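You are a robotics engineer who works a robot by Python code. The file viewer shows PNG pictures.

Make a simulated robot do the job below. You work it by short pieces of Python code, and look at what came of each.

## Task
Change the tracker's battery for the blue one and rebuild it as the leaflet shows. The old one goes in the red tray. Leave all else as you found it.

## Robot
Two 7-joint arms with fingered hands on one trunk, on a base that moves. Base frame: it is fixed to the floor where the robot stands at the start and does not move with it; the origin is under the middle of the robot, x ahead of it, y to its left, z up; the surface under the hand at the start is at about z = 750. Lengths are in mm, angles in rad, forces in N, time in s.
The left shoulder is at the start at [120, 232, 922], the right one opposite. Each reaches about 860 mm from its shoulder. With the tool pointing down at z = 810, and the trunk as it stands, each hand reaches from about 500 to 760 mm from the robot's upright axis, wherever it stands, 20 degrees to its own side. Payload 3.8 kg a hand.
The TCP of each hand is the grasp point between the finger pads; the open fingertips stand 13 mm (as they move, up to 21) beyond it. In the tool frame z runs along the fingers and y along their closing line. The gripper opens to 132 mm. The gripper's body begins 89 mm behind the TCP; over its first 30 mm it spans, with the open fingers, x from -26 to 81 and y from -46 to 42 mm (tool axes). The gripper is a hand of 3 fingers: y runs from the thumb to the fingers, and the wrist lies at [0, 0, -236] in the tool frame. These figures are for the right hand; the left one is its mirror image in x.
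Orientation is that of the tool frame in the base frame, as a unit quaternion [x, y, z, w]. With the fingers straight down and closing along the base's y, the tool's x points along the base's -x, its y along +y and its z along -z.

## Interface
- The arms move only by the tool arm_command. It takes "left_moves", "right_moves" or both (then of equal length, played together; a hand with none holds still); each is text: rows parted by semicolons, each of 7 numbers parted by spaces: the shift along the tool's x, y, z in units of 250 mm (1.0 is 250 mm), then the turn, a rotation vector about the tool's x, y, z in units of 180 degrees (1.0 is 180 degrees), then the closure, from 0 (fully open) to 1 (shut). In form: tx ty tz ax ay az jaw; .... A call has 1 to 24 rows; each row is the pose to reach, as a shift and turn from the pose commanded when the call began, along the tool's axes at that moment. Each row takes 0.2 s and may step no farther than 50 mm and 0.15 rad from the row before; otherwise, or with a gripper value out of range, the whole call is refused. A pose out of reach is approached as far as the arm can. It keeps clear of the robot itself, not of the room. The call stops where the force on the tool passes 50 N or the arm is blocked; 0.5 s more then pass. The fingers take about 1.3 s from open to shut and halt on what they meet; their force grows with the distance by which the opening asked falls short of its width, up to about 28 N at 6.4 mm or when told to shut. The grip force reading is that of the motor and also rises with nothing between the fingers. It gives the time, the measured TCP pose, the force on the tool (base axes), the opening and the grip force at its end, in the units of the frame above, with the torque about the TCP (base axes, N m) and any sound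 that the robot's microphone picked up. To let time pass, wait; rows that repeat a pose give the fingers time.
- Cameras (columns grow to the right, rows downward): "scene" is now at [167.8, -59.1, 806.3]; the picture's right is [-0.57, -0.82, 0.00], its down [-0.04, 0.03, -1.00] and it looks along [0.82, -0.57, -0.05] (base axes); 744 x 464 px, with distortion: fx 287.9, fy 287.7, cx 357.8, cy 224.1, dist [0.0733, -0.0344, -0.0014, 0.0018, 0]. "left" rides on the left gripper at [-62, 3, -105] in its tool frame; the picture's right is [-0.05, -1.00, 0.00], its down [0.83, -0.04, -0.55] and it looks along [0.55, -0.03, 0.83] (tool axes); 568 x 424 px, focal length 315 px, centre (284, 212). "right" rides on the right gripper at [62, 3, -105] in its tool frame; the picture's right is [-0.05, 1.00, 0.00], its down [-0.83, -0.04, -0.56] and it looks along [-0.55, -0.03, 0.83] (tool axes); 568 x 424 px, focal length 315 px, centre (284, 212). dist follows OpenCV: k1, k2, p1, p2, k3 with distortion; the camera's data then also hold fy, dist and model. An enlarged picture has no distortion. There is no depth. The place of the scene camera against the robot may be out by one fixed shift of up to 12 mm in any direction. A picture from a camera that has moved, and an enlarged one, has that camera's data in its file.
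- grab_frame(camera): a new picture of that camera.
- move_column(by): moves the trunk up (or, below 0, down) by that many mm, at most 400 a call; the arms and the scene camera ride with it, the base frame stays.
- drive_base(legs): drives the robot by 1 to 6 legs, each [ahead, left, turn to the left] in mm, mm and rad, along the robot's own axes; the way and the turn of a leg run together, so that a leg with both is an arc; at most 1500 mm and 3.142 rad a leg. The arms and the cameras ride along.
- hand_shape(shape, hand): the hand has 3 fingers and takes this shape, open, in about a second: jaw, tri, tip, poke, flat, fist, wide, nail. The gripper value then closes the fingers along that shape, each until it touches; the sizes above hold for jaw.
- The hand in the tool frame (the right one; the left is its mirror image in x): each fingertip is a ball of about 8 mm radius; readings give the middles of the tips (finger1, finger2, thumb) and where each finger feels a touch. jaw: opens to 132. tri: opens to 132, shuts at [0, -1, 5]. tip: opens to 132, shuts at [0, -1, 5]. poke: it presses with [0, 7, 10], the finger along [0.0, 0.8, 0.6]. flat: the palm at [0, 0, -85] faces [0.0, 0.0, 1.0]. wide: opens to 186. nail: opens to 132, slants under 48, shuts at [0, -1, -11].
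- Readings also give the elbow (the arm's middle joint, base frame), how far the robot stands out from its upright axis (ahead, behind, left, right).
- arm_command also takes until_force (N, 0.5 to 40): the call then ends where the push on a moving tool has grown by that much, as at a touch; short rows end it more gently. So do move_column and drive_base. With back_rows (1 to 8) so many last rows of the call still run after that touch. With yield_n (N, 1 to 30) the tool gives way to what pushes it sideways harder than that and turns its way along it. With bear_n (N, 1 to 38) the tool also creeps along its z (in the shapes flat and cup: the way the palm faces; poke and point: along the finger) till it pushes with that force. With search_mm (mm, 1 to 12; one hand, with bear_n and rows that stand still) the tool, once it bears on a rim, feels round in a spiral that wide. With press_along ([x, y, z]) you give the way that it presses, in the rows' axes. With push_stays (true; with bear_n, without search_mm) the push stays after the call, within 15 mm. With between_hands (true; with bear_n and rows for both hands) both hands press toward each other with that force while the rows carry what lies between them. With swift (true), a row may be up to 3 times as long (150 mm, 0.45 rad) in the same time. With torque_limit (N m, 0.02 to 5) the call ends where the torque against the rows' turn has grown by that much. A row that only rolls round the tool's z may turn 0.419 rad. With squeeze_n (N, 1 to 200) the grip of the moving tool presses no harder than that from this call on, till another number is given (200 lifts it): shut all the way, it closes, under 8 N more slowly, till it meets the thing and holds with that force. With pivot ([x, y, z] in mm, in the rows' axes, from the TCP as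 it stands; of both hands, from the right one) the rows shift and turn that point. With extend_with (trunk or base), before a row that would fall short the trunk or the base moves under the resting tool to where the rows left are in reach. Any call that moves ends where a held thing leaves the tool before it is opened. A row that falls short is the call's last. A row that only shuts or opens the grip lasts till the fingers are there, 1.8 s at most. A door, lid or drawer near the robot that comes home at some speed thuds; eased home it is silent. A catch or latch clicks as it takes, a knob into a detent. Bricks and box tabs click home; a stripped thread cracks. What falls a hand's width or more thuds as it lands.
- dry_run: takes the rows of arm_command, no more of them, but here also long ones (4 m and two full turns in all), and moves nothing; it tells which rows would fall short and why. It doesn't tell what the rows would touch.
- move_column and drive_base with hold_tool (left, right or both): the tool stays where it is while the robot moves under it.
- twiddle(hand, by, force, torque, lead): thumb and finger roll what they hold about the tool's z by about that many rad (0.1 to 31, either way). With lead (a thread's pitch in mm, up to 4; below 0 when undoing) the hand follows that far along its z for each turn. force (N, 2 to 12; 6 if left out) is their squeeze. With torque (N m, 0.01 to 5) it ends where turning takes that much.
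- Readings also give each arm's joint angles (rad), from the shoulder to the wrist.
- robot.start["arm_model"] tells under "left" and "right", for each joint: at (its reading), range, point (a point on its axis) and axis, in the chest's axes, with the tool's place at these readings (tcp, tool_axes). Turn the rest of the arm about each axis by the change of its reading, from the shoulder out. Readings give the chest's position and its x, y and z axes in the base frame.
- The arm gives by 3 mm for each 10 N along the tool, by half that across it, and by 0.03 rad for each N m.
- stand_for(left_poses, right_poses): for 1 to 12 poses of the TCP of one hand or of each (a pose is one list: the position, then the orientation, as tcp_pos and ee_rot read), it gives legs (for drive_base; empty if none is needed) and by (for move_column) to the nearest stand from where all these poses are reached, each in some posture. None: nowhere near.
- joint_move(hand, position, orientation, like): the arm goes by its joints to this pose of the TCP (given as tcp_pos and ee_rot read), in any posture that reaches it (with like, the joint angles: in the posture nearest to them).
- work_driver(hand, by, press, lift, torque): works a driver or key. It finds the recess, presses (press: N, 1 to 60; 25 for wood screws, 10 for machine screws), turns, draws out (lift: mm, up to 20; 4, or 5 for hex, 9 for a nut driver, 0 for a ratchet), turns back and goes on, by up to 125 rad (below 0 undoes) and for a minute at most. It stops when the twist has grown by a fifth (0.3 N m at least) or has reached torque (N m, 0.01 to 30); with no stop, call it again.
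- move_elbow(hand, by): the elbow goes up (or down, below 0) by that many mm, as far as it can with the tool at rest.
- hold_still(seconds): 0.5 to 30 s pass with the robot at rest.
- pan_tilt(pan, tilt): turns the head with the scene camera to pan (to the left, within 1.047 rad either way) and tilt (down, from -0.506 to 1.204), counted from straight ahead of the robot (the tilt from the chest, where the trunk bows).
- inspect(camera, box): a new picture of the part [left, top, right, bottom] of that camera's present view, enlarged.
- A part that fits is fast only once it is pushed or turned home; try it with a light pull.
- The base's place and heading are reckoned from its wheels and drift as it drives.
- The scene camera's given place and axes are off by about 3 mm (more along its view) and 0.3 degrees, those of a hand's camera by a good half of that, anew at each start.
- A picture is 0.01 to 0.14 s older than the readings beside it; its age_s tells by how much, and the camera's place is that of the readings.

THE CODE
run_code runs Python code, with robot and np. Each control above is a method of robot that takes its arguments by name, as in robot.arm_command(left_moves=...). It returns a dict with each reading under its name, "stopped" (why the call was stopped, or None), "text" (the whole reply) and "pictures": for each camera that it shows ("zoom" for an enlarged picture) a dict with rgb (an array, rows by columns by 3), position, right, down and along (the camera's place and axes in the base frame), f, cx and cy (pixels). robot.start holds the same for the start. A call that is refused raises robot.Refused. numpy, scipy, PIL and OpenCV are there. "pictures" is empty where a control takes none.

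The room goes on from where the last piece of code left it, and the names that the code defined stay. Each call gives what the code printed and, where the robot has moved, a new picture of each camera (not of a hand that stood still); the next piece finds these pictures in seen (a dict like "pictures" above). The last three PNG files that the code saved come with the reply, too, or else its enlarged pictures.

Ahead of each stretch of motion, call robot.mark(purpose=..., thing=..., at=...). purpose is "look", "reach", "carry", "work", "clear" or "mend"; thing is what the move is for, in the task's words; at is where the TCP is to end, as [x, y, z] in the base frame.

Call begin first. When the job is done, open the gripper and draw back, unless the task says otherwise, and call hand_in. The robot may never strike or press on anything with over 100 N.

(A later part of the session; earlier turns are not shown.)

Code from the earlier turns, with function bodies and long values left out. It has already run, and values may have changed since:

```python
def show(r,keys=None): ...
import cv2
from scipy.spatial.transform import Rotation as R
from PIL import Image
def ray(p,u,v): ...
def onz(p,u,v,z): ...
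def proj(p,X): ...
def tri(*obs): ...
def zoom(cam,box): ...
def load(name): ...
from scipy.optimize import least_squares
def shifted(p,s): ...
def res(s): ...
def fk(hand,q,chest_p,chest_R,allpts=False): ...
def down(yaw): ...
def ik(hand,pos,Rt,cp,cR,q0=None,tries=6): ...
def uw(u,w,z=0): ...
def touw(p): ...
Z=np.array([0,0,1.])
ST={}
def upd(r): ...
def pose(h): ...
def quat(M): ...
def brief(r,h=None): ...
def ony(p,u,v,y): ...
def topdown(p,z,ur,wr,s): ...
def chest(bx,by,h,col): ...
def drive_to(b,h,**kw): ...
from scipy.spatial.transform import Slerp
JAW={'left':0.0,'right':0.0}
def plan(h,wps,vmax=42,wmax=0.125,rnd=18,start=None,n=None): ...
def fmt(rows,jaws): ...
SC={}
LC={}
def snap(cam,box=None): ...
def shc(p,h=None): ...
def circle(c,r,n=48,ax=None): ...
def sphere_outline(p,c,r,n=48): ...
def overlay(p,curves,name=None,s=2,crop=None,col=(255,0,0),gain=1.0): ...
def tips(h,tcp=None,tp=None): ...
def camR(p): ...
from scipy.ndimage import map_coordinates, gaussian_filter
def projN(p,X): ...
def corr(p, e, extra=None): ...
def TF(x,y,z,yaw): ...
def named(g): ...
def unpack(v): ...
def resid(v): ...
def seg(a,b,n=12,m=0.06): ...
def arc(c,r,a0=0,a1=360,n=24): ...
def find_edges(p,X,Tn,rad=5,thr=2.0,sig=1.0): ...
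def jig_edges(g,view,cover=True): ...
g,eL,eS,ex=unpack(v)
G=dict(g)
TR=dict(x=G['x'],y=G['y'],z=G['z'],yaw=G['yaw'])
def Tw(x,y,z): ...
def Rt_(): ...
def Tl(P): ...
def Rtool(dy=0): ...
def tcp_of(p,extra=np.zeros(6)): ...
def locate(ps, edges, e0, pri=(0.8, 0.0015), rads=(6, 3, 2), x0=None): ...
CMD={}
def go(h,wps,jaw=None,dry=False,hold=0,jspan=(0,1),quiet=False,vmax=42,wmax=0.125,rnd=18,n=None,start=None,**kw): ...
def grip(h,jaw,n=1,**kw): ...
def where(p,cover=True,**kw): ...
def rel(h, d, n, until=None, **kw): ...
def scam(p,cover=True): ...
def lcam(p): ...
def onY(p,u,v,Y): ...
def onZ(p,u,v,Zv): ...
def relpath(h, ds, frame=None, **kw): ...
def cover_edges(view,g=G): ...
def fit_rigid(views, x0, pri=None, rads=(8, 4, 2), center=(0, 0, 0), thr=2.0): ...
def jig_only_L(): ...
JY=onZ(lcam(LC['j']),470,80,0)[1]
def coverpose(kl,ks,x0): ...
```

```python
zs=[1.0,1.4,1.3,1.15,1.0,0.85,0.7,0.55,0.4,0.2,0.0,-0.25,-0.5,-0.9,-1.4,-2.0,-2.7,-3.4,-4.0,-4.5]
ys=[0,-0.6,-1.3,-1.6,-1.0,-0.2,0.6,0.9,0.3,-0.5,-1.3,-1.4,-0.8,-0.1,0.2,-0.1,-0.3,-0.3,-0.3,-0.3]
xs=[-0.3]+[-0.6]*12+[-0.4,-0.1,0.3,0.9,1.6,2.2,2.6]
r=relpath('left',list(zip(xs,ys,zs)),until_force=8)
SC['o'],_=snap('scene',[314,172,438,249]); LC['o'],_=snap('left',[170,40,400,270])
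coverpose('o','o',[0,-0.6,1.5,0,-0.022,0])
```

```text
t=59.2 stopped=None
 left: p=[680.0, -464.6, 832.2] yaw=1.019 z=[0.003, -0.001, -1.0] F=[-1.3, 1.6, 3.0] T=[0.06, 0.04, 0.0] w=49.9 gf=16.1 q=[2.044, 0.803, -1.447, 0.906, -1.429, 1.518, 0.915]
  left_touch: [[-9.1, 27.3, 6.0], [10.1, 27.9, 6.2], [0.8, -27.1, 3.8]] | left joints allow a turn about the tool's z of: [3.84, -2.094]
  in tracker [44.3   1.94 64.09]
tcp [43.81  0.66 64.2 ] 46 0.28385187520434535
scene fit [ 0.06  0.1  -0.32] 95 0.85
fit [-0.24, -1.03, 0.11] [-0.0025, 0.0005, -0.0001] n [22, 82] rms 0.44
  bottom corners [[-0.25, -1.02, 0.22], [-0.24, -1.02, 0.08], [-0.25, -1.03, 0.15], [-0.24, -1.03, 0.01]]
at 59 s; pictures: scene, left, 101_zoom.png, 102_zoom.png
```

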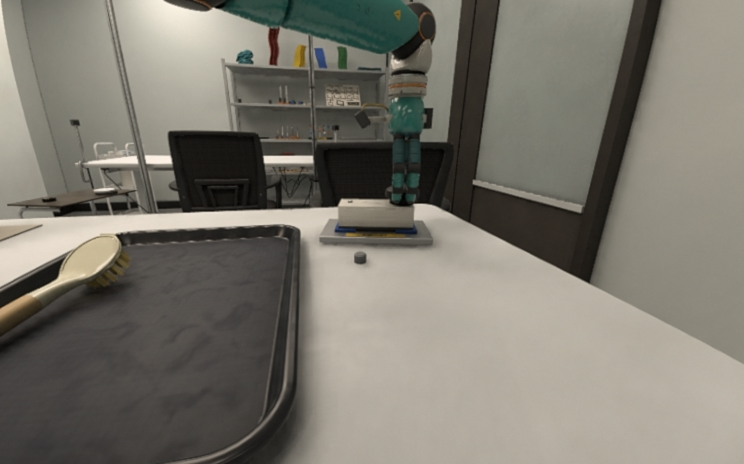

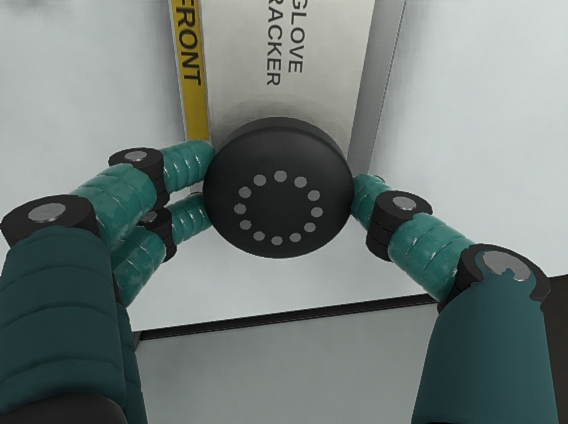

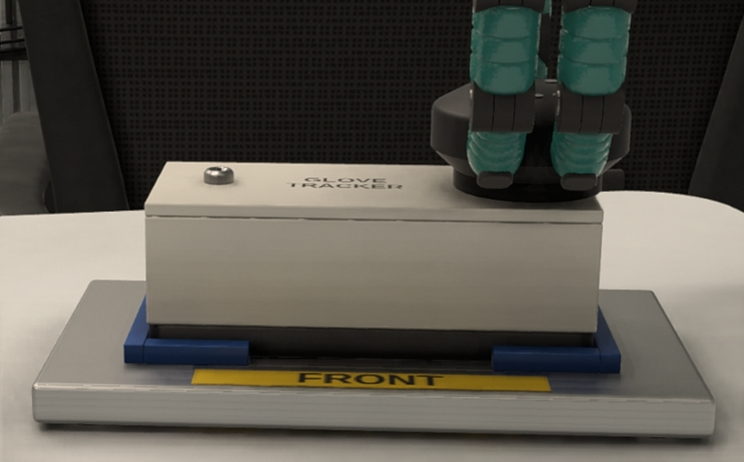

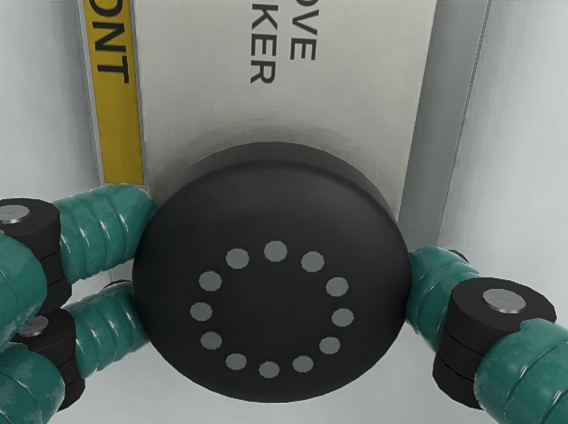

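```python
robot.mark(purpose='work',thing='black dial: light twist to see how it is held',at=pose('left')[0].tolist())
rows=[np.r_[0,0,-0.6,0,0,-a] for a in np.arange(1,9)*0.04]
r=upd(robot.arm_command(left_moves=fmt(rows,[1.0]*8),torque_limit=0.2,pivot=[0.5,0.3,0])); CMD['left']=None; brief(r,'left')
SC['p'],_=snap('scene',[314,172,438,249]); LC['p'],_=snap('left',[170,40,400,270])
```

```text
t=60.2 stopped=stopped in row 3 (left hand): the torque grew by the amount asked; the commanded pose is now the measured one
 left: p=[679.9, -464.5, 832.3] yaw=1.068 z=[0.004, 0.005, -1.0] F=[0.5, -0.2, 1.0] T=[0.04, 0.0, 0.08] w=49.9 gf=15.7 q=[2.046, 0.801, -1.449, 0.904, -1.429, 1.522, 0.96]
  left_touch: [[-8.9, 28.2, 5.9], [10.4, 27.7, 5.3], [1.9, -27.0, 4.3]] | left joints allow a turn about the tool's z of: [3.84, -2.094] | stopped in row 3 (left hand): the torque grew by the amount asked; the commanded pose is now the measured one
at 60 s; pictures: scene, 105_zoom.png, 106_zoom.png
```

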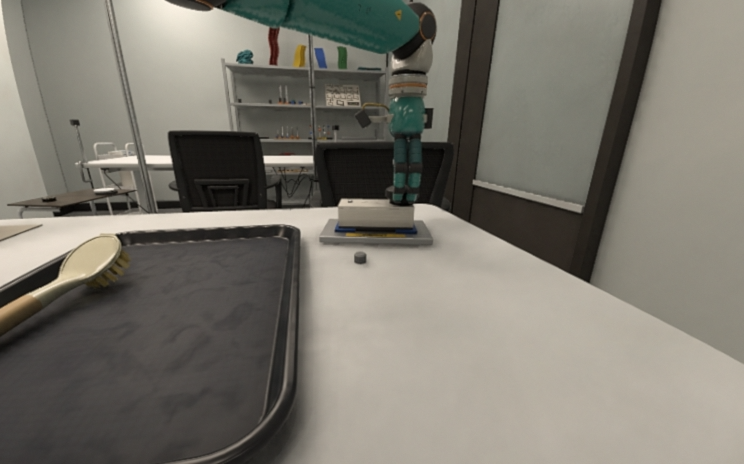

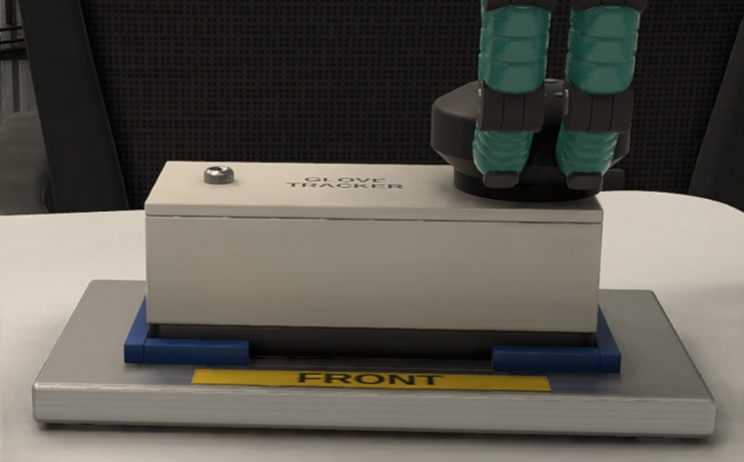

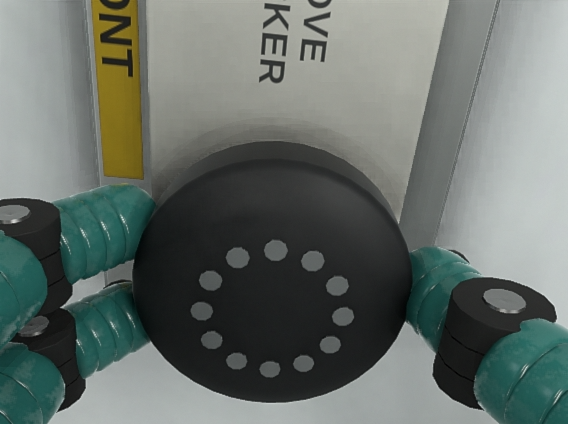

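```python
rows=[np.r_[0,0,-1.6*min(1,(i+1)/4),0,0,-0.05*(i+1)] for i in range(8)]
r=upd(robot.arm_command(left_moves=fmt(rows,[1.0]*8),torque_limit=0.4,pivot=[0.5,0.3,0])); CMD['left']=None; brief(r,'left')
SC['q'],_=snap('scene',[314,172,438,249]); LC['q'],_=snap('left',[170,40,400,270])
```

```text
t=61.4 stopped=stopped in row 4 (left hand): the torque grew by the amount asked; the commanded pose is now the measured one
 left: p=[680.2, -464.3, 832.5] yaw=1.160 z=[0.006, 0.006, -1.0] F=[0.1, 0.4, -1.2] T=[0.02, 0.02, -0.01] w=49.7 gf=16.2 q=[2.047, 0.798, -1.45, 0.899, -1.429, 1.524, 1.052]
  left_touch: [[-9.1, 28.2, 5.8], [9.0, 28.7, 6.1], [0.3, -27.8, 4.3]] | left joints allow a turn about the tool's z of: [4.014, -1.92] | stopped in row 4 (left hand): the torque grew by the amount asked; the commanded pose is now the measured one
at 61 s; pictures: scene, left, 109_zoom.png, 110_zoom.png
```

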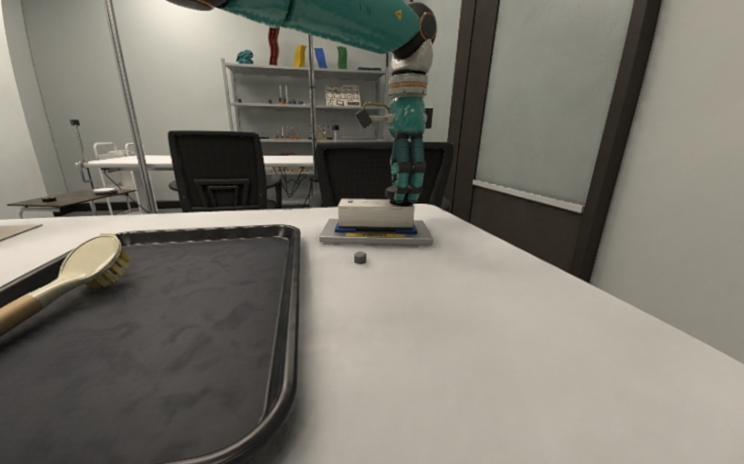

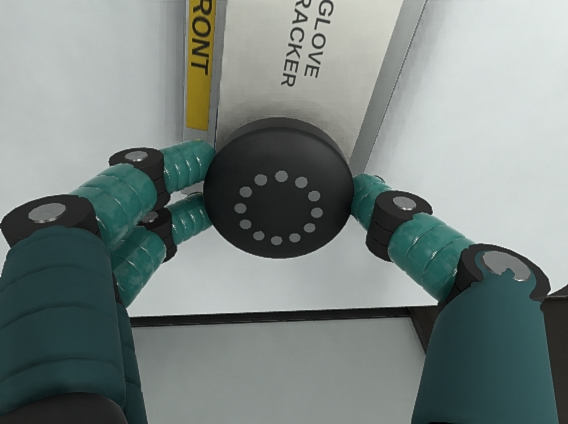

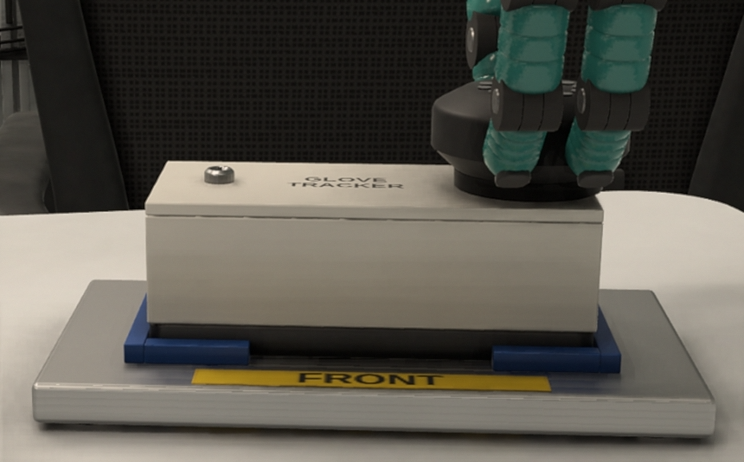

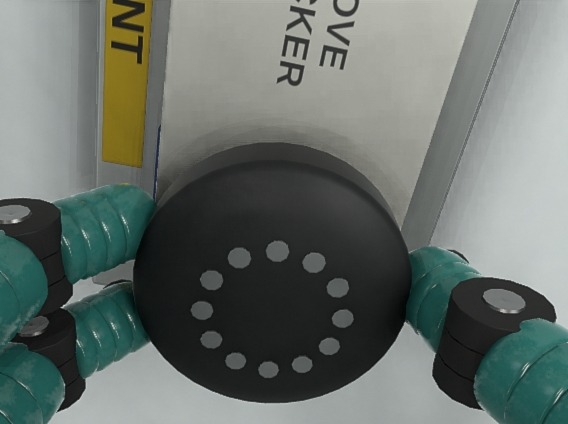

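```python
for k in range(2):
    rows=[np.r_[0,0,0,0,0,-0.03*(i+1)] for i in range(7)]
    r=upd(robot.arm_command(left_moves=fmt(rows,[1.0]*7),torque_limit=0.7,pivot=[0.5,0.3,0],squeeze_n=26)); CMD['left']=None; brief(r,'left')
    if r['stopped']: break
SC['r'],_=snap('scene',[314,172,438,249]); LC['r'],_=snap('left',[170,40,400,270])
```

```text
t=63.6 stopped=None
 left: p=[679.7, -464.1, 832.1] yaw=1.365 z=[0.006, 0.008, -1.0] F=[-0.2, 0.2, -2.6] T=[0.02, 0.04, -0.14] w=49.4 gf=26.1 q=[2.049, 0.799, -1.456, 0.904, -1.428, 1.524, 1.258]
  left_touch: [[-9.5, 27.7, 5.4], [9.2, 29.1, 5.5], [0.5, -26.9, 4.6]] | left joints allow a turn about the tool's z of: [4.189, -1.745]
t=65.5 stopped=None
 left: p=[679.5, -463.7, 832.0] yaw=1.571 z=[0.007, 0.004, -1.0] F=[0.2, -0.2, 0.2] T=[-0.04, 0.08, -0.16] w=49.4 gf=26.3 q=[2.051, 0.803, -1.459, 0.911, -1.424, 1.518, 1.466]
  left_touch: [[-8.7, 27.9, 5.0], [8.9, 29.8, 5.8], [1.2, -26.8, 4.4]] | left joints allow a turn about the tool's z of: [4.363, -1.571]
at 65 s; pictures: scene, left, 114_zoom.png, 115_zoom.png
```

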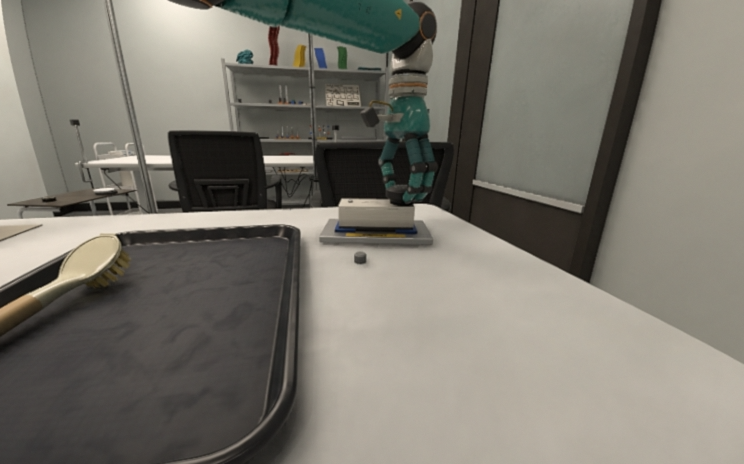

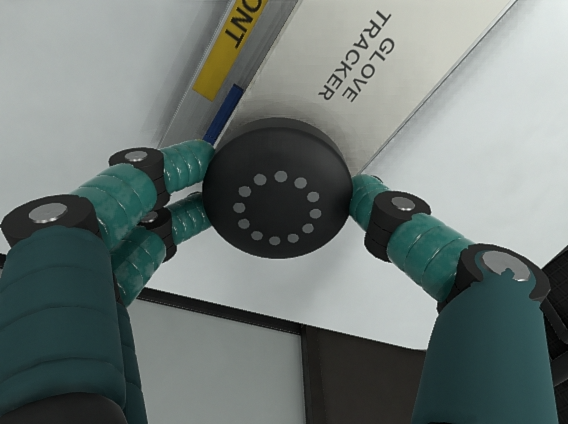

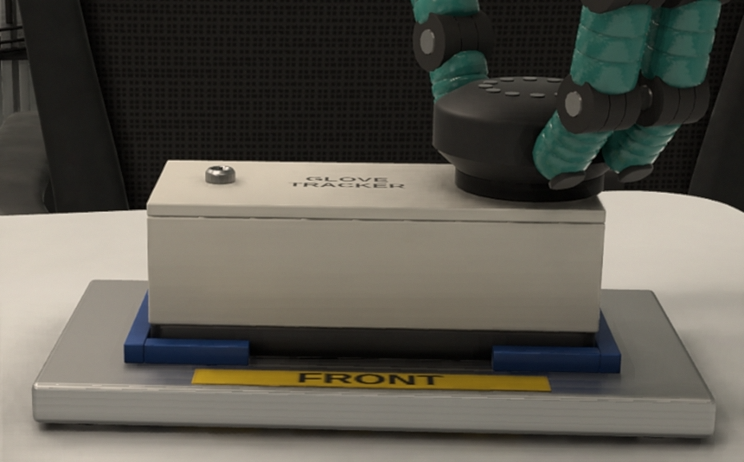

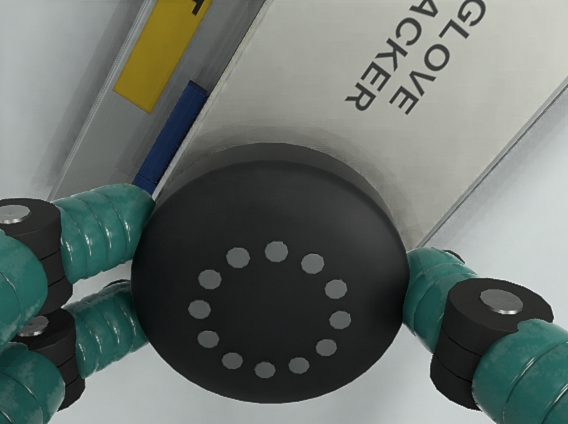

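```python
def gray(p): return cv2.cvtColor(p['rgb'],cv2.COLOR_RGB2GRAY).astype('f4')
def shift(a,b,box):
    A_=gaussian_filter(gray(a),0.8); B_=gaussian_filter(gray(b),0.8); x0,y0,x1,y1=box
    yy,xx=np.mgrid[y0:y1,x0:x1]
    def rs(v): return (map_coordinates(B_,[yy+v[1],xx+v[0]],order=3)*v[2]+v[3]-A_[y0:y1,x0:x1]).ravel()
    return least_squares(rs,[0.01,0.01,1,0],diff_step=None).x[:2]
for k in ['j' ,'o','p','q','r']:
    if k not in SC: continue
    print(k,'cover',shift(SC['h'],SC[k],(140,150,260,225)),'dial cone',shift(SC['h'],SC[k],(428,135,462,185)),'skirt',shift(SC['h'],SC[k],(450,180,480,204)))
ov=np.hstack([cv2.resize(SC[k]['rgb'][60:220,410:650],None,fx=3,fy=3,interpolation=cv2.INTER_CUBIC) for k in 'hr'])
Image.fromarray(np.clip(255*(ov/255.)**0.6,0,255).astype('u1')).save('ov.png')
```

```text
o cover [-1.23  0.37] dial cone [-1.17  0.42] skirt [-0.04  0.32]
p cover [-1.17  0.02] dial cone [-0.96  0.08] skirt [0.   0.11]
q cover [-0.67 -0.2 ] dial cone [-0.52 -0.07] skirt [0.02 0.02]
r cover [ 0.29 -0.54] dial cone [ 0.16 -0.96] skirt [ 0.03 -0.03]
at 65 s; pictures: ov.png
```

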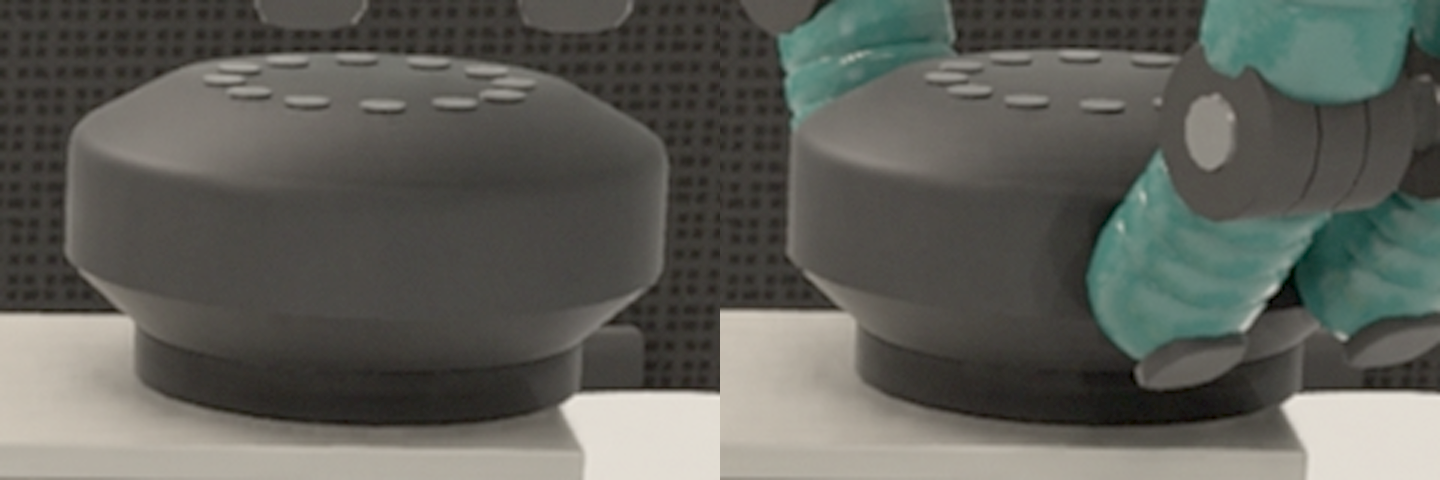

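```python
robot.mark(purpose='work',thing='black dial: unscrew',at=pose('left')[0].tolist())
rows=[np.r_[0,0,-0.3*(i+1)/12,0,0,-a] for i,a in enumerate(np.cumsum([0.04,0.07]+[0.1]*8+[0.08,0.05]))]
r=upd(robot.arm_command(left_moves=fmt(rows,[1.0]*12),torque_limit=0.7,pivot=[0.5,0.3,0])); CMD['left']=None; brief(r,'left')
SC['s'],_=snap('scene',[314,172,438,249]); LC['s'],_=snap('left',[170,40,400,270])
ov=np.hstack([cv2.resize(SC[k]['rgb'][60:220,410:650],None,fx=3,fy=3,interpolation=cv2.INTER_CUBIC) for k in 'hs'])
Image.fromarray(np.clip(255*(ov/255.)**0.6,0,255).astype('u1')).save('ov.png')
```

```text
t=66.6 stopped=stopped in row 4 (left hand): the torque grew by the amount asked; the commanded pose is now the measured one
 left: p=[680.0, -462.5, 832.7] yaw=1.714 z=[-0.003, 0.008, -1.0] F=[0.0, 1.0, -0.5] T=[-0.01, 0.03, -0.01] w=49.1 gf=26.0 q=[2.049, 0.801, -1.457, 0.901, -1.417, 1.524, 1.6]
  left_touch: [[-9.4, 28.1, 5.7], [10.1, 28.7, 5.3], [0.1, -25.7, 3.6]] | left joints allow a turn about the tool's z of: [4.538, -1.396] | stopped in row 4 (left hand): the torque grew by the amount asked; the commanded pose is now the measured one
at 67 s; pictures: scene, left, ov.png
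```

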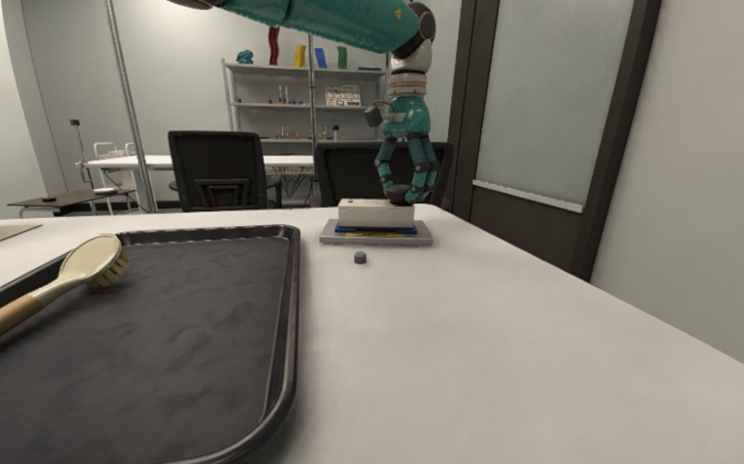

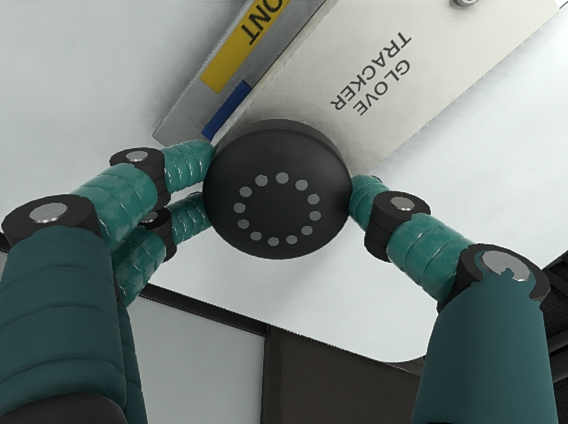

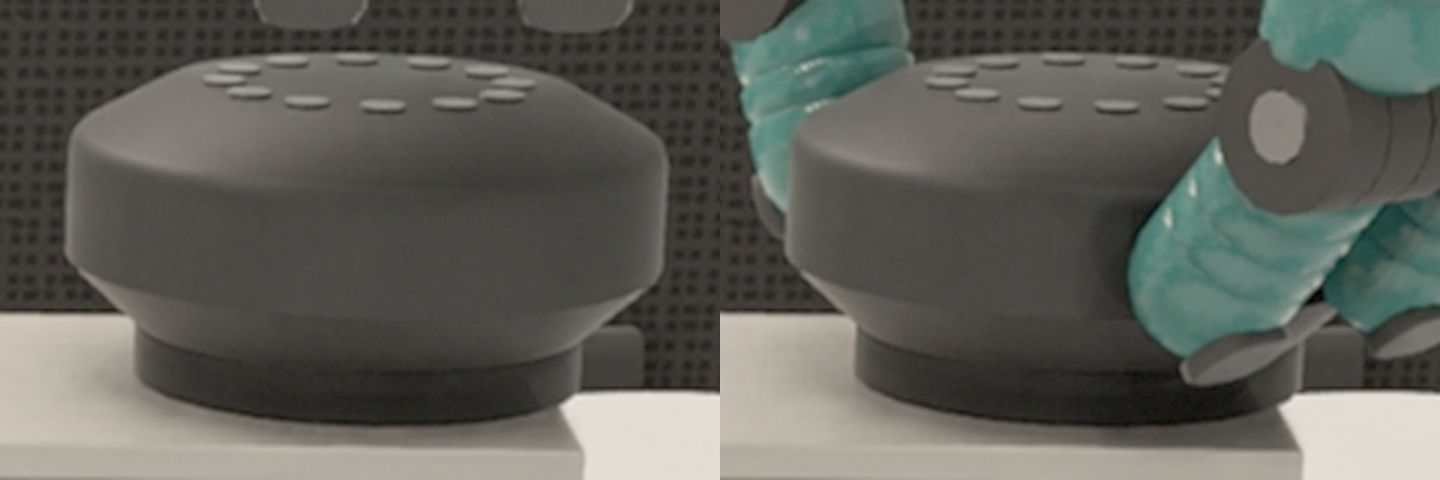

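```python
def Rpoke(pitch,beta=0):
    a=np.array([np.sin(beta),np.cos(beta),0]); z=a*np.cos(pitch)-Z*np.sin(pitch); y=-a*np.sin(pitch)-Z*np.cos(pitch)
    return Rt_()@np.stack([np.cross(y,z),y,z],1)
Rp=Rpoke(np.radians(28))
robot.mark(purpose='reach',thing='tracker cover, to hold it down',at=Tw(0,-75,90).tolist())
r=upd(robot.hand_shape(shape='poke',hand='right')); brief(r,'right'); print(r['right_fingertips'])
print(Tl(pose('right')[0]))
Rmid=Slerp([0,1],R.from_matrix([pose('right')[1],Rp]))(0.6).as_matrix()
wpR=[(Tw(230,-330,150),Rmid),(Tw(40,-150,105),Rp),(Tw(0,-75,90),Rp)]
go('right',wpR,dry=True,rnd=40)
go('right',wpR+[(Tw(0,-24,62),Rp)],dry=True,rnd=40)
```

```text
t=68.2 stopped=None
 right: p=[-64.9, -524.8, 959.8] yaw=0.584 z=[-0.007, 0.002, -1.0] F=[-0.2, 1.0, 0.5] T=[0.01, -0.03, -0.03] w=0.1 gf=0.0 q=[1.796, 2.48, -1.11, 2.306, -1.047, 1.571, 0.396]
  left_touch: [[-9.3, 27.4, 6.3], [9.7, 28.6, 6.1], [-0.4, -26.1, 4.6]]
[[12.3, 15.3, -18.5], [-12.4, 16.1, -18.8], [0.8, 27.0, -14.9]]
[ 484.99 -601.63  191.69]
21 rows right hand would fall short: row 5, 6, 7, 8, 9, 10, 11, 12, 13, 14, 15, 16, 17, 18, 19, 20, 21 (row 5: joint 2, 4 at its end (1 is at the shoulder); short by 20.0 mm and 0.035 rad; another posture of the arm reaches the last pose; with extend_with the robot looks for a place from which the rows are in reach)
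right fingertips at the last pose, as now bent (base frame): [[611.0, -385.0, 854.0], [624.0, -365.0, 855.0], [616.0, -374.0, 843.0]]
22 rows right hand would fall short: row 5, 6, 7, 8, 9, 10, 11, 12, 13, 14, 15, 16, 17, 18, 19, 20, 21, 22 (row 5: joint 2, 4 at its end (1 is at the shoulder); short by 29.0 mm and 0.052 rad; another posture of the arm reaches the last pose; with extend_with the robot looks for a place from which the rows are in reach)
right fingertips at the last pose, as now bent (base frame): [[654.0, -412.0, 827.0], [667.0, -392.0, 827.0], [659.0, -401.0, 815.0]]
at 68 s; pictures: scene, right
```

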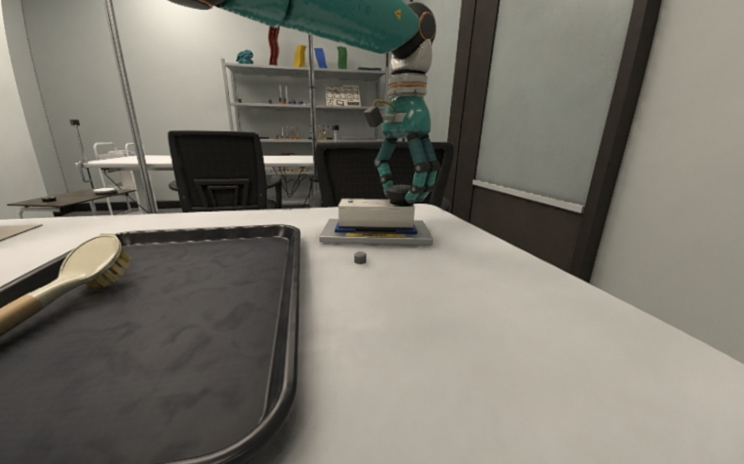

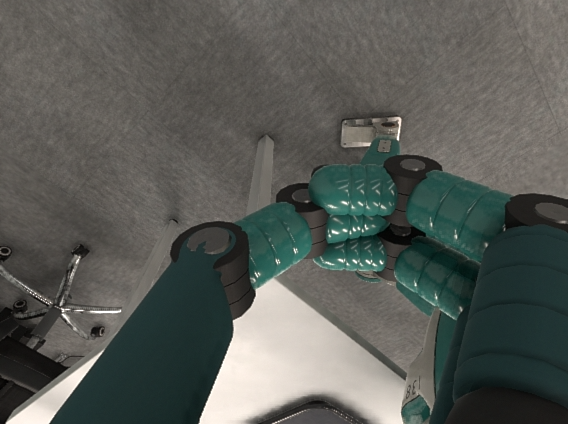

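```python
a,r_=snap('right',[200,130,460,324])
print({k:v for k,v in ST.items() if k.startswith('right')})
Rm0=pose('right')[1]; sl=Slerp([0,1],R.from_matrix([Rm0,Rp]))
wpR=[(Tw(330,-330,150),sl(0.15).as_matrix()),(Tw(110,-175,115),sl(0.65).as_matrix()),(Tw(20,-105,98),Rp),(Tw(0,-75,90),Rp)]
go('right',wpR,dry=True,rnd=40)
go('right',wpR+[(Tw(0,-24,62),Rp)],dry=True,rnd=40)
```

```text
{'right_tcp_pos': [-64.9, -524.8, 959.8], 'right_ee_rot': [-0.288, 0.958, 0.002, -0.003], 'right_wrist_force': [-0.2, 1.0, 0.5], 'right_ft_torque': [0.01, -0.03, -0.03], 'right_grip_width': 0.1, 'right_finger_force': 0.0, 'right_shape': 'poke', 'right_fingertips': [[12.3, 15.3, -18.5], [-12.4, 16.1, -18.8], [0.8, 27.0, -14.9]], 'right_joint angles': [1.796, 2.48, -1.11, 2.306, -1.047, 1.571, 0.396], 'right_elbow': [-297.9, -337.6, 1184.1], 'right_mean force': [0.1, -0.01, -0.01]}
22 rows every row is in reach
right fingertips at the last pose, as now bent (base frame): [[611.0, -385.0, 854.0], [624.0, -365.0, 855.0], [616.0, -374.0, 843.0]]
23 rows every row is in reach
right fingertips at the last pose, as now bent (base frame): [[654.0, -412.0, 827.0], [667.0, -392.0, 827.0], [659.0, -401.0, 815.0]]
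at 68 s; pictures: scene, 125_zoom.png
```

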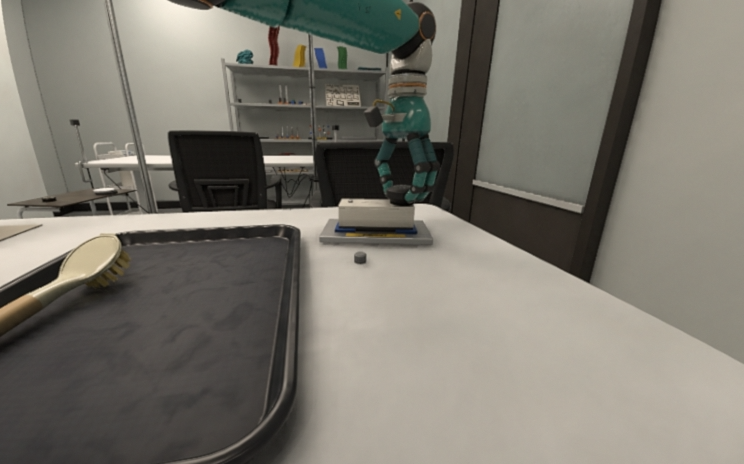

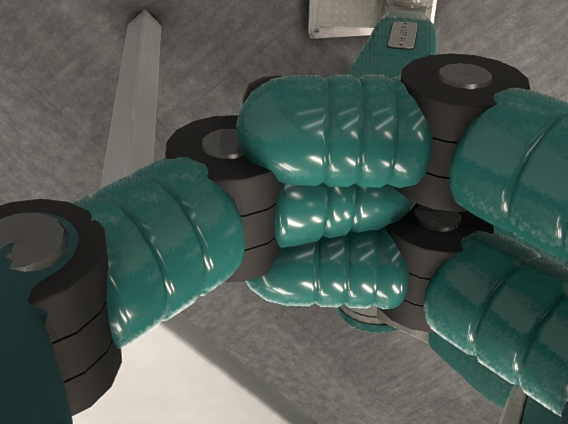

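```python
wpR=[(Tw(330,-330,150),sl(0.15).as_matrix()),(Tw(110,-185,120),sl(0.65).as_matrix()),(Tw(20,-120,105),Rp),(Tw(0,-85,100),Rp)]
r=go('right',wpR,rnd=40)
a,_=snap('scene',[280,80,520,260])
```

```text
t=73.0 stopped=None
 right: p=[629.7, -383.9, 869.4] yaw=1.011 z=[0.752, -0.461, -0.471] F=[0.0, -0.4, -0.3] T=[0.0, -0.01, -0.01] w=0.1 gf=0.0 q=[1.991, 0.321, -1.443, 1.634, -2.772, 1.344, 1.604]
  left_touch: [[-8.8, 27.6, 6.3], [10.2, 28.7, 6.2], [0.0, -25.4, 3.2]] | right joints allow a turn about the tool's z of: [1.571, -5.76]
  err [ 0.66 -2.51  1.29] [0.0043, -0.0004, -0.0024] in tracker [  1.8  -83.12 101.29] tips [[12.2, 16.3, -20.3], [-11.7, 16.7, -19.6], [0.4, 26.2, -16.8]] chest z 1051.3
at 73 s; pictures: scene, right, 130_zoom.png
```

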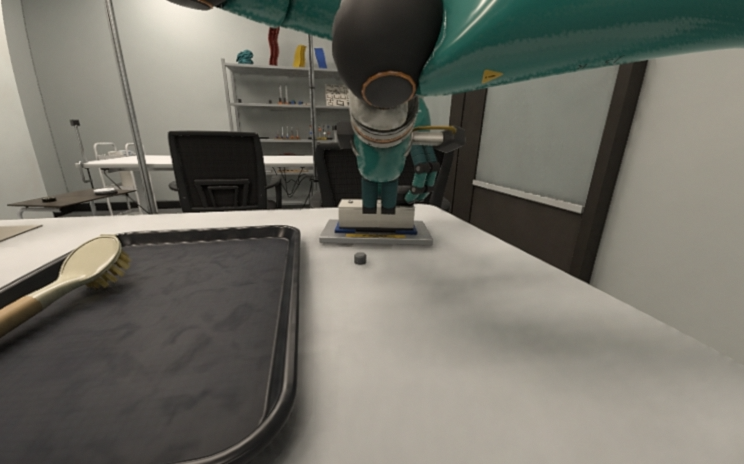

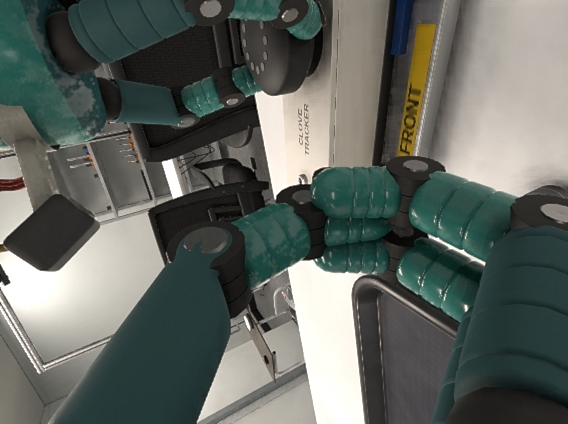

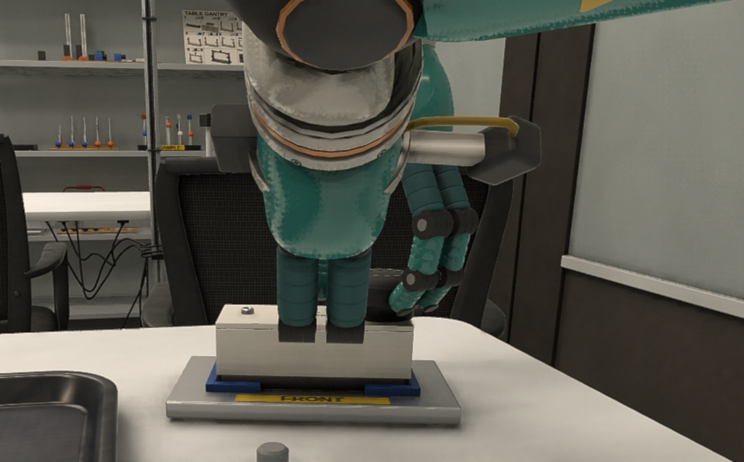

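```python
r=go('right',[(Tw(0,-65,98),Rp)],jaw=1.0,n=4,hold=3)
```

```text
t=74.4 stopped=None
 right: p=[648.2, -393.9, 868.0] yaw=1.009 z=[0.751, -0.462, -0.472] F=[-0.6, -0.4, 0.3] T=[0.02, -0.02, -0.04] w=0.1 gf=0.1 q=[1.991, 0.297, -1.436, 1.541, -2.765, 1.281, 1.573]
  left_touch: [[-9.2, 28.3, 5.1], [10.7, 29.3, 5.8], [-0.7, -26.0, 3.5]] | right joints allow a turn about the tool's z of: [1.571, -5.76]
  err [ 2.11 -2.06  1.89] [0.0052, 0.0001, -0.0033] in tracker [  0.65 -62.12  99.89] tips [[12.2, 16.3, -20.3], [-11.7, 16.7, -19.6], [0.4, 26.2, -16.8]] chest z 1051.3
at 74 s; pictures: scene, right
```

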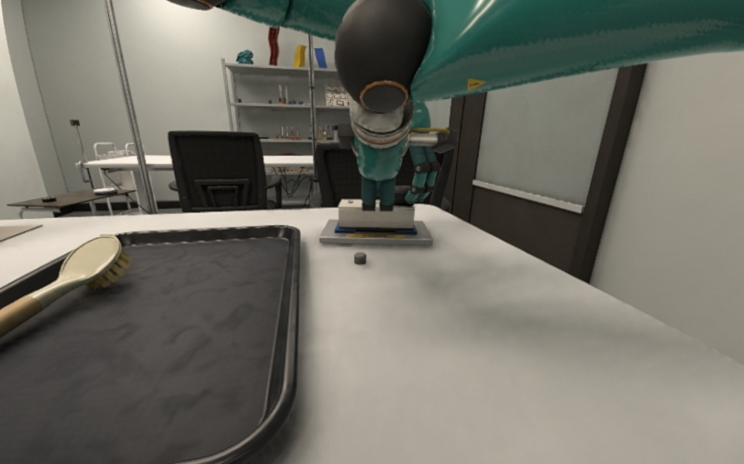

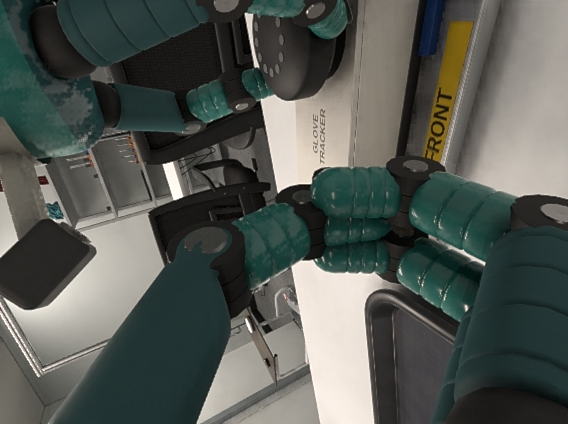

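```python
Rp=Rpoke(np.radians(40),np.radians(7))
n=18
rowsR,_=plan('right',[(Tw(-14,-118,118),Rp)],start=CMD['right'],n=8); rowsR=np.vstack([rowsR]+[rowsR[-1:]]*(n-8))
rowsL=[np.r_[0,0,0,0,0,0.69*(i+1)/n] for i in range(n)]
robot.mark(purpose='mend',thing='black dial turned back; right hand to another shape',at=Tw(-14,-118,118).tolist())
# pivot would act on both hands, and the dial's centre is within 1 mm of the TCP
r=upd(robot.arm_command(left_moves=fmt(rowsL,[1.0]*n),right_moves=fmt(rowsR,[1.0]*n))); brief(r); CMD['right']=(Tw(-14,-118,118),Rp); CMD['left']=None
r=upd(robot.hand_shape(shape='jaw',hand='right')); JAW['right']=0.0; brief(r,'right'); print(r['right_fingertips'])
LC['t'],_=snap('left',[170,40,400,270])
xl,n_,rms=locate([LC['t']],jig_only_L(),eL,pri=(1.0,0.002),rads=(10,5,3,2)); print('left tcp',Tl(tcp_of(LC['t'],xl)[0]),n_,rms)
```

```text
t=78.4 stopped=None
 left: p=[679.8, -462.0, 833.2] yaw=1.049 z=[0.003, 0.006, -1.0] F=[1.1, -2.4, 1.3] T=[-0.04, 0.03, 0.56] w=49.0 gf=26.1 q=[2.037, 0.801, -1.433, 0.904, -1.442, 1.531, 0.941]
 right: p=[608.7, -353.9, 887.3] yaw=0.890 z=[0.603, -0.478, -0.639] F=[-0.7, -0.2, 0.3] T=[0.02, 0.01, 0.05] w=0.1 gf=0.1 q=[2.054, 0.237, -1.314, 1.588, -2.503, 1.55, 1.56]
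  left_touch: [[-9.5, 27.4, 6.1], [11.4, 28.6, 5.2], [0.8, -26.6, 4.3]] | left joints allow a turn about the tool's z of: [3.84, -2.094] | right joints allow a turn about the tool's z of: [1.745, -5.061]
t=79.3 stopped=None
 right: p=[608.7, -353.8, 887.3] yaw=0.890 z=[0.603, -0.478, -0.639] F=[0.0, -0.3, -0.5] T=[0.03, -0.01, 0.0] w=130.3 gf=0.1 q=[2.054, 0.237, -1.314, 1.588, -2.503, 1.55, 1.56]
  left_touch: [[-9.5, 27.5, 6.5], [11.1, 28.3, 5.4], [1.7, -27.7, 4.1]]
[[11.4, 71.6, 6.7], [-12.4, 72.5, 5.2], [-0.2, -67.7, 6.7]]
left tcp [43.05  0.01 65.24] 45 0.18138200654360268
at 79 s; pictures: scene, right, left, 136_zoom.png
```

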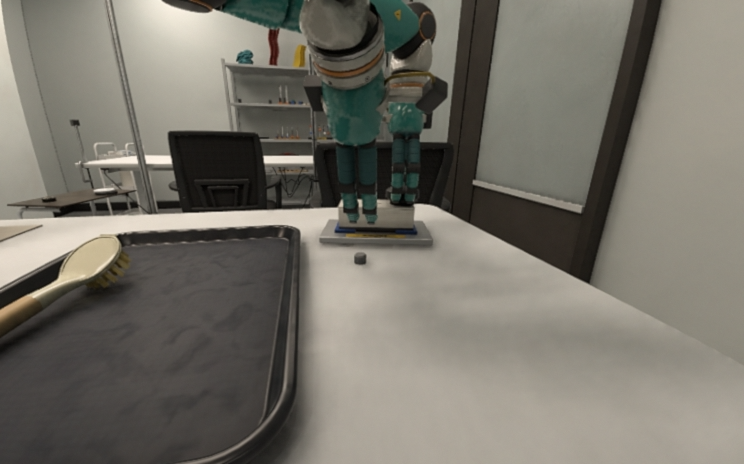

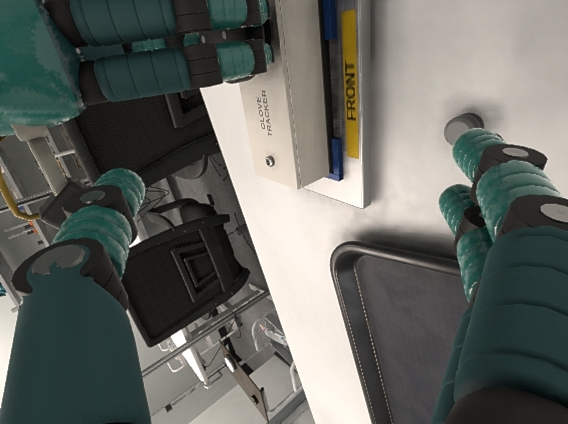

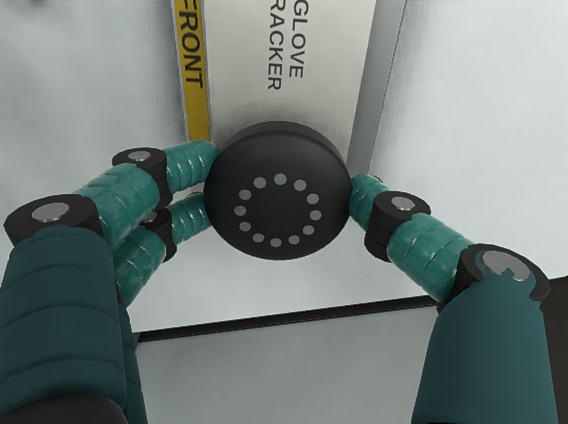

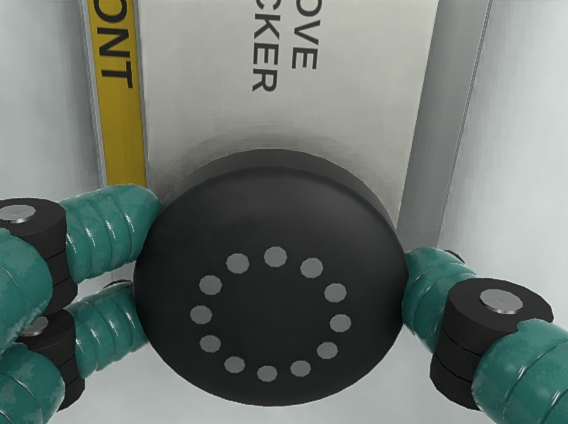

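```python
print(ST['left_ft_torque'],ST['left_wrist_force'],ST['left_joint angles'])
def dots(p):
    q=corr(p,eL,p.get('x')); im=gray(p); from scipy.ndimage import label,center_of_mass
    m=(gaussian_filter(im,1)>75); m[:225]=0; m[395:]=0; m[:,:185]=0; m[:,362:]=0
    lab,n=label(m); P_=[]
    for i in range(1,n+1):
        s=(lab==i).sum()
        if 120<s<520:
            v,u=center_of_mass(lab==i); P_.append(onZ(q,u+.5,v+.5,74.9)[:2])
    P_=np.array(P_); c=P_.mean(0); a=np.arctan2(*(P_-c).T[::-1]); return len(P_),c,np.angle(np.exp(12j*a).mean())/12
for k in 'ijopqrst':
    p=LC[k]; n_,c,a=dots(p); M=tcp_of(p)[1]; print(k,n_,c,'dial angle mod 0.524: %.3f'%a,'hand yaw %.3f'%np.arctan2(-M[0,1],M[1,1]))
```

```text
[-0.03, -0.03, 0.11] [2.7, -0.5, 1.3] [2.037, 0.803, -1.433, 0.909, -1.445, 1.529, 0.923]
i 14 [47.83  0.12] dial angle mod 0.524: -0.215 hand yaw 1.019
j 14 [47.82  0.22] dial angle mod 0.524: -0.209 hand yaw 1.019
o 14 [46.3 -0.3] dial angle mod 0.524: -0.197 hand yaw 1.025
p 14 [46.98 -0.6 ] dial angle mod 0.524: -0.164 hand yaw 1.069
q 14 [46.17 -0.3 ] dial angle mod 0.524: -0.062 hand yaw 1.164
r 14 [46.87  0.25] dial angle mod 0.524: -0.171 hand yaw 1.571
s 14 [46.92  0.11] dial angle mod 0.524: -0.007 hand yaw 1.714
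t 14 [46.82 -1.62] dial angle mod 0.524: -0.161 hand yaw 1.028
at 79 s; pictures: none, as the robot has not moved
```

```python
robot.mark(purpose='reach',thing='tracker cover, to hold it down',at=Tw(-10,-12,70).tolist())
r=go('right',[(Tw(-13,-85,104),Rp),(Tw(-11,-25,80),Rp),(Tw(-10,-12,70),Rp)],jaw=1.0,jspan=(0,0.5),vmax=13,until_force=6,dry=True)
r=go('right',[(Tw(-13,-85,104),Rp),(Tw(-11,-25,80),Rp),(Tw(-10,-12,70),Rp)],jaw=1.0,jspan=(0,0.5),vmax=13)
print([Tl(t) for t in tips('right')])
a,_=snap('scene',[290,110,470,250])
```

```text
12 rows every row is in reach
right fingertips at the last pose, as now bent (base frame): [[657.0, -396.0, 781.0], [672.0, -377.0, 781.0], [735.0, -443.0, 888.0]]
t=82.2 stopped=None
 right: p=[697.5, -412.5, 841.1] yaw=0.889 z=[0.602, -0.478, -0.639] F=[-0.7, 0.3, -1.3] T=[0.0, 0.01, 0.01] w=39.3 gf=0.1 q=[2.025, 0.072, -1.34, 1.021, -2.52, 1.19, 1.346]
  left_touch: [[-9.5, 26.9, 6.2], [10.9, 27.9, 5.0], [1.2, -27.1, 3.8]] | right joints allow a turn about the tool's z of: [1.92, -4.712]
  err [ 1.   -1.48  2.99] [0.0012, -0.0068, -0.0034] in tracker [ -9.26 -10.37  72.99] tips [[12.3, 23.2, 5.3], [-12.1, 22.3, 4.9], [0.0, -33.4, 4.1]] chest z 1051.3
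[array([  1.48, -22.57,  51.69]), array([-22.69, -19.25,  52.77]), array([-6.07, 13.92, 96.05])]
at 83 s; pictures: scene, right, 140_zoom.png
```

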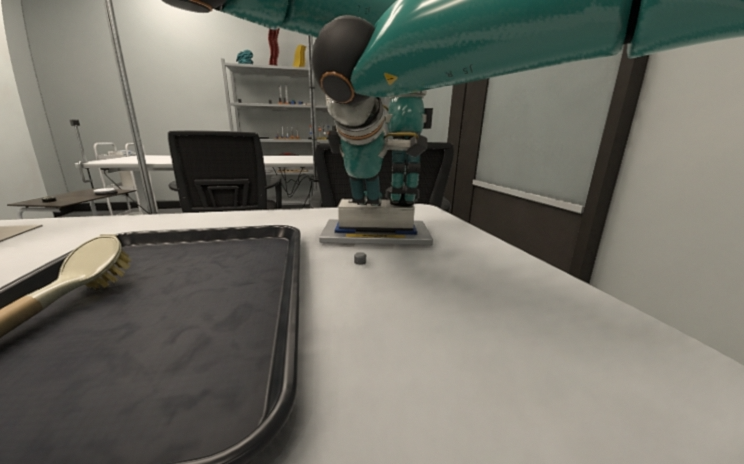

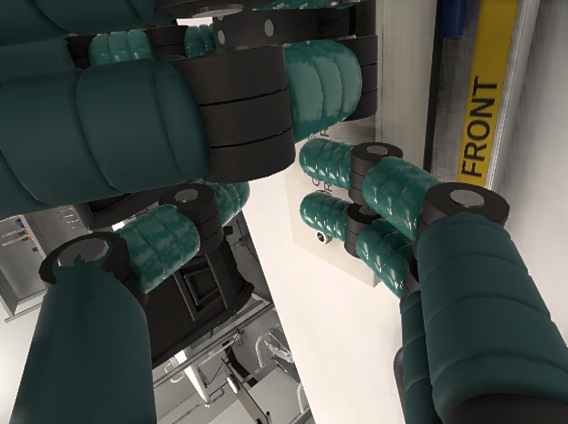

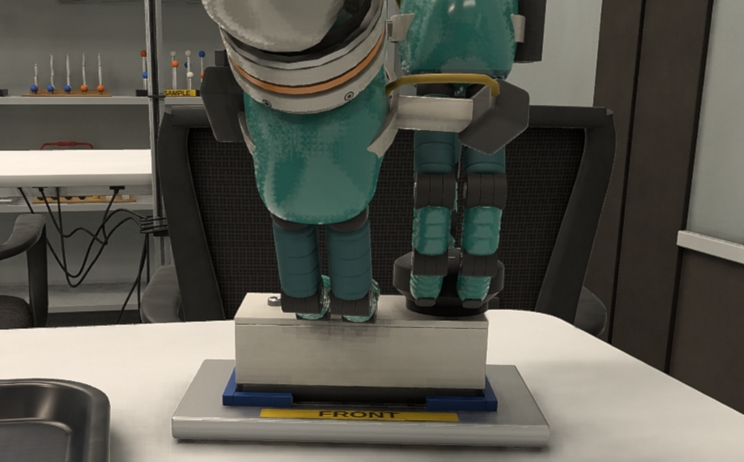

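```python
r=grip('right',1.0); print([Tl(t) for t in tips('right')],Tl(pose('right')[0]))
a,_=snap('scene',[290,110,470,250])
```

```text
t=84.3 stopped=None
 right: p=[697.4, -412.5, 841.4] yaw=0.890 z=[0.603, -0.478, -0.639] F=[-0.8, -0.1, 0.7] T=[-0.02, -0.01, 0.06] w=0.2 gf=21.1 q=[2.025, 0.072, -1.342, 1.023, -2.522, 1.19, 1.347]
  left_touch: [[-8.3, 27.1, 5.7], [11.3, 27.9, 5.3], [0.5, -27.2, 3.9]] | right joints allow a turn about the tool's z of: [1.92, -4.712]
  tips [[11.6, 3.8, 4.7], [-12.4, 4.0, 4.4], [0.5, -6.6, 4.6]]
[array([  2.42, -10.72,  67.3 ]), array([-21.44,  -8.09,  67.46]), array([-7.74, -2.83, 75.42])] [ -9.21 -10.46  73.29]
at 84 s; pictures: scene, right, 143_zoom.png
```

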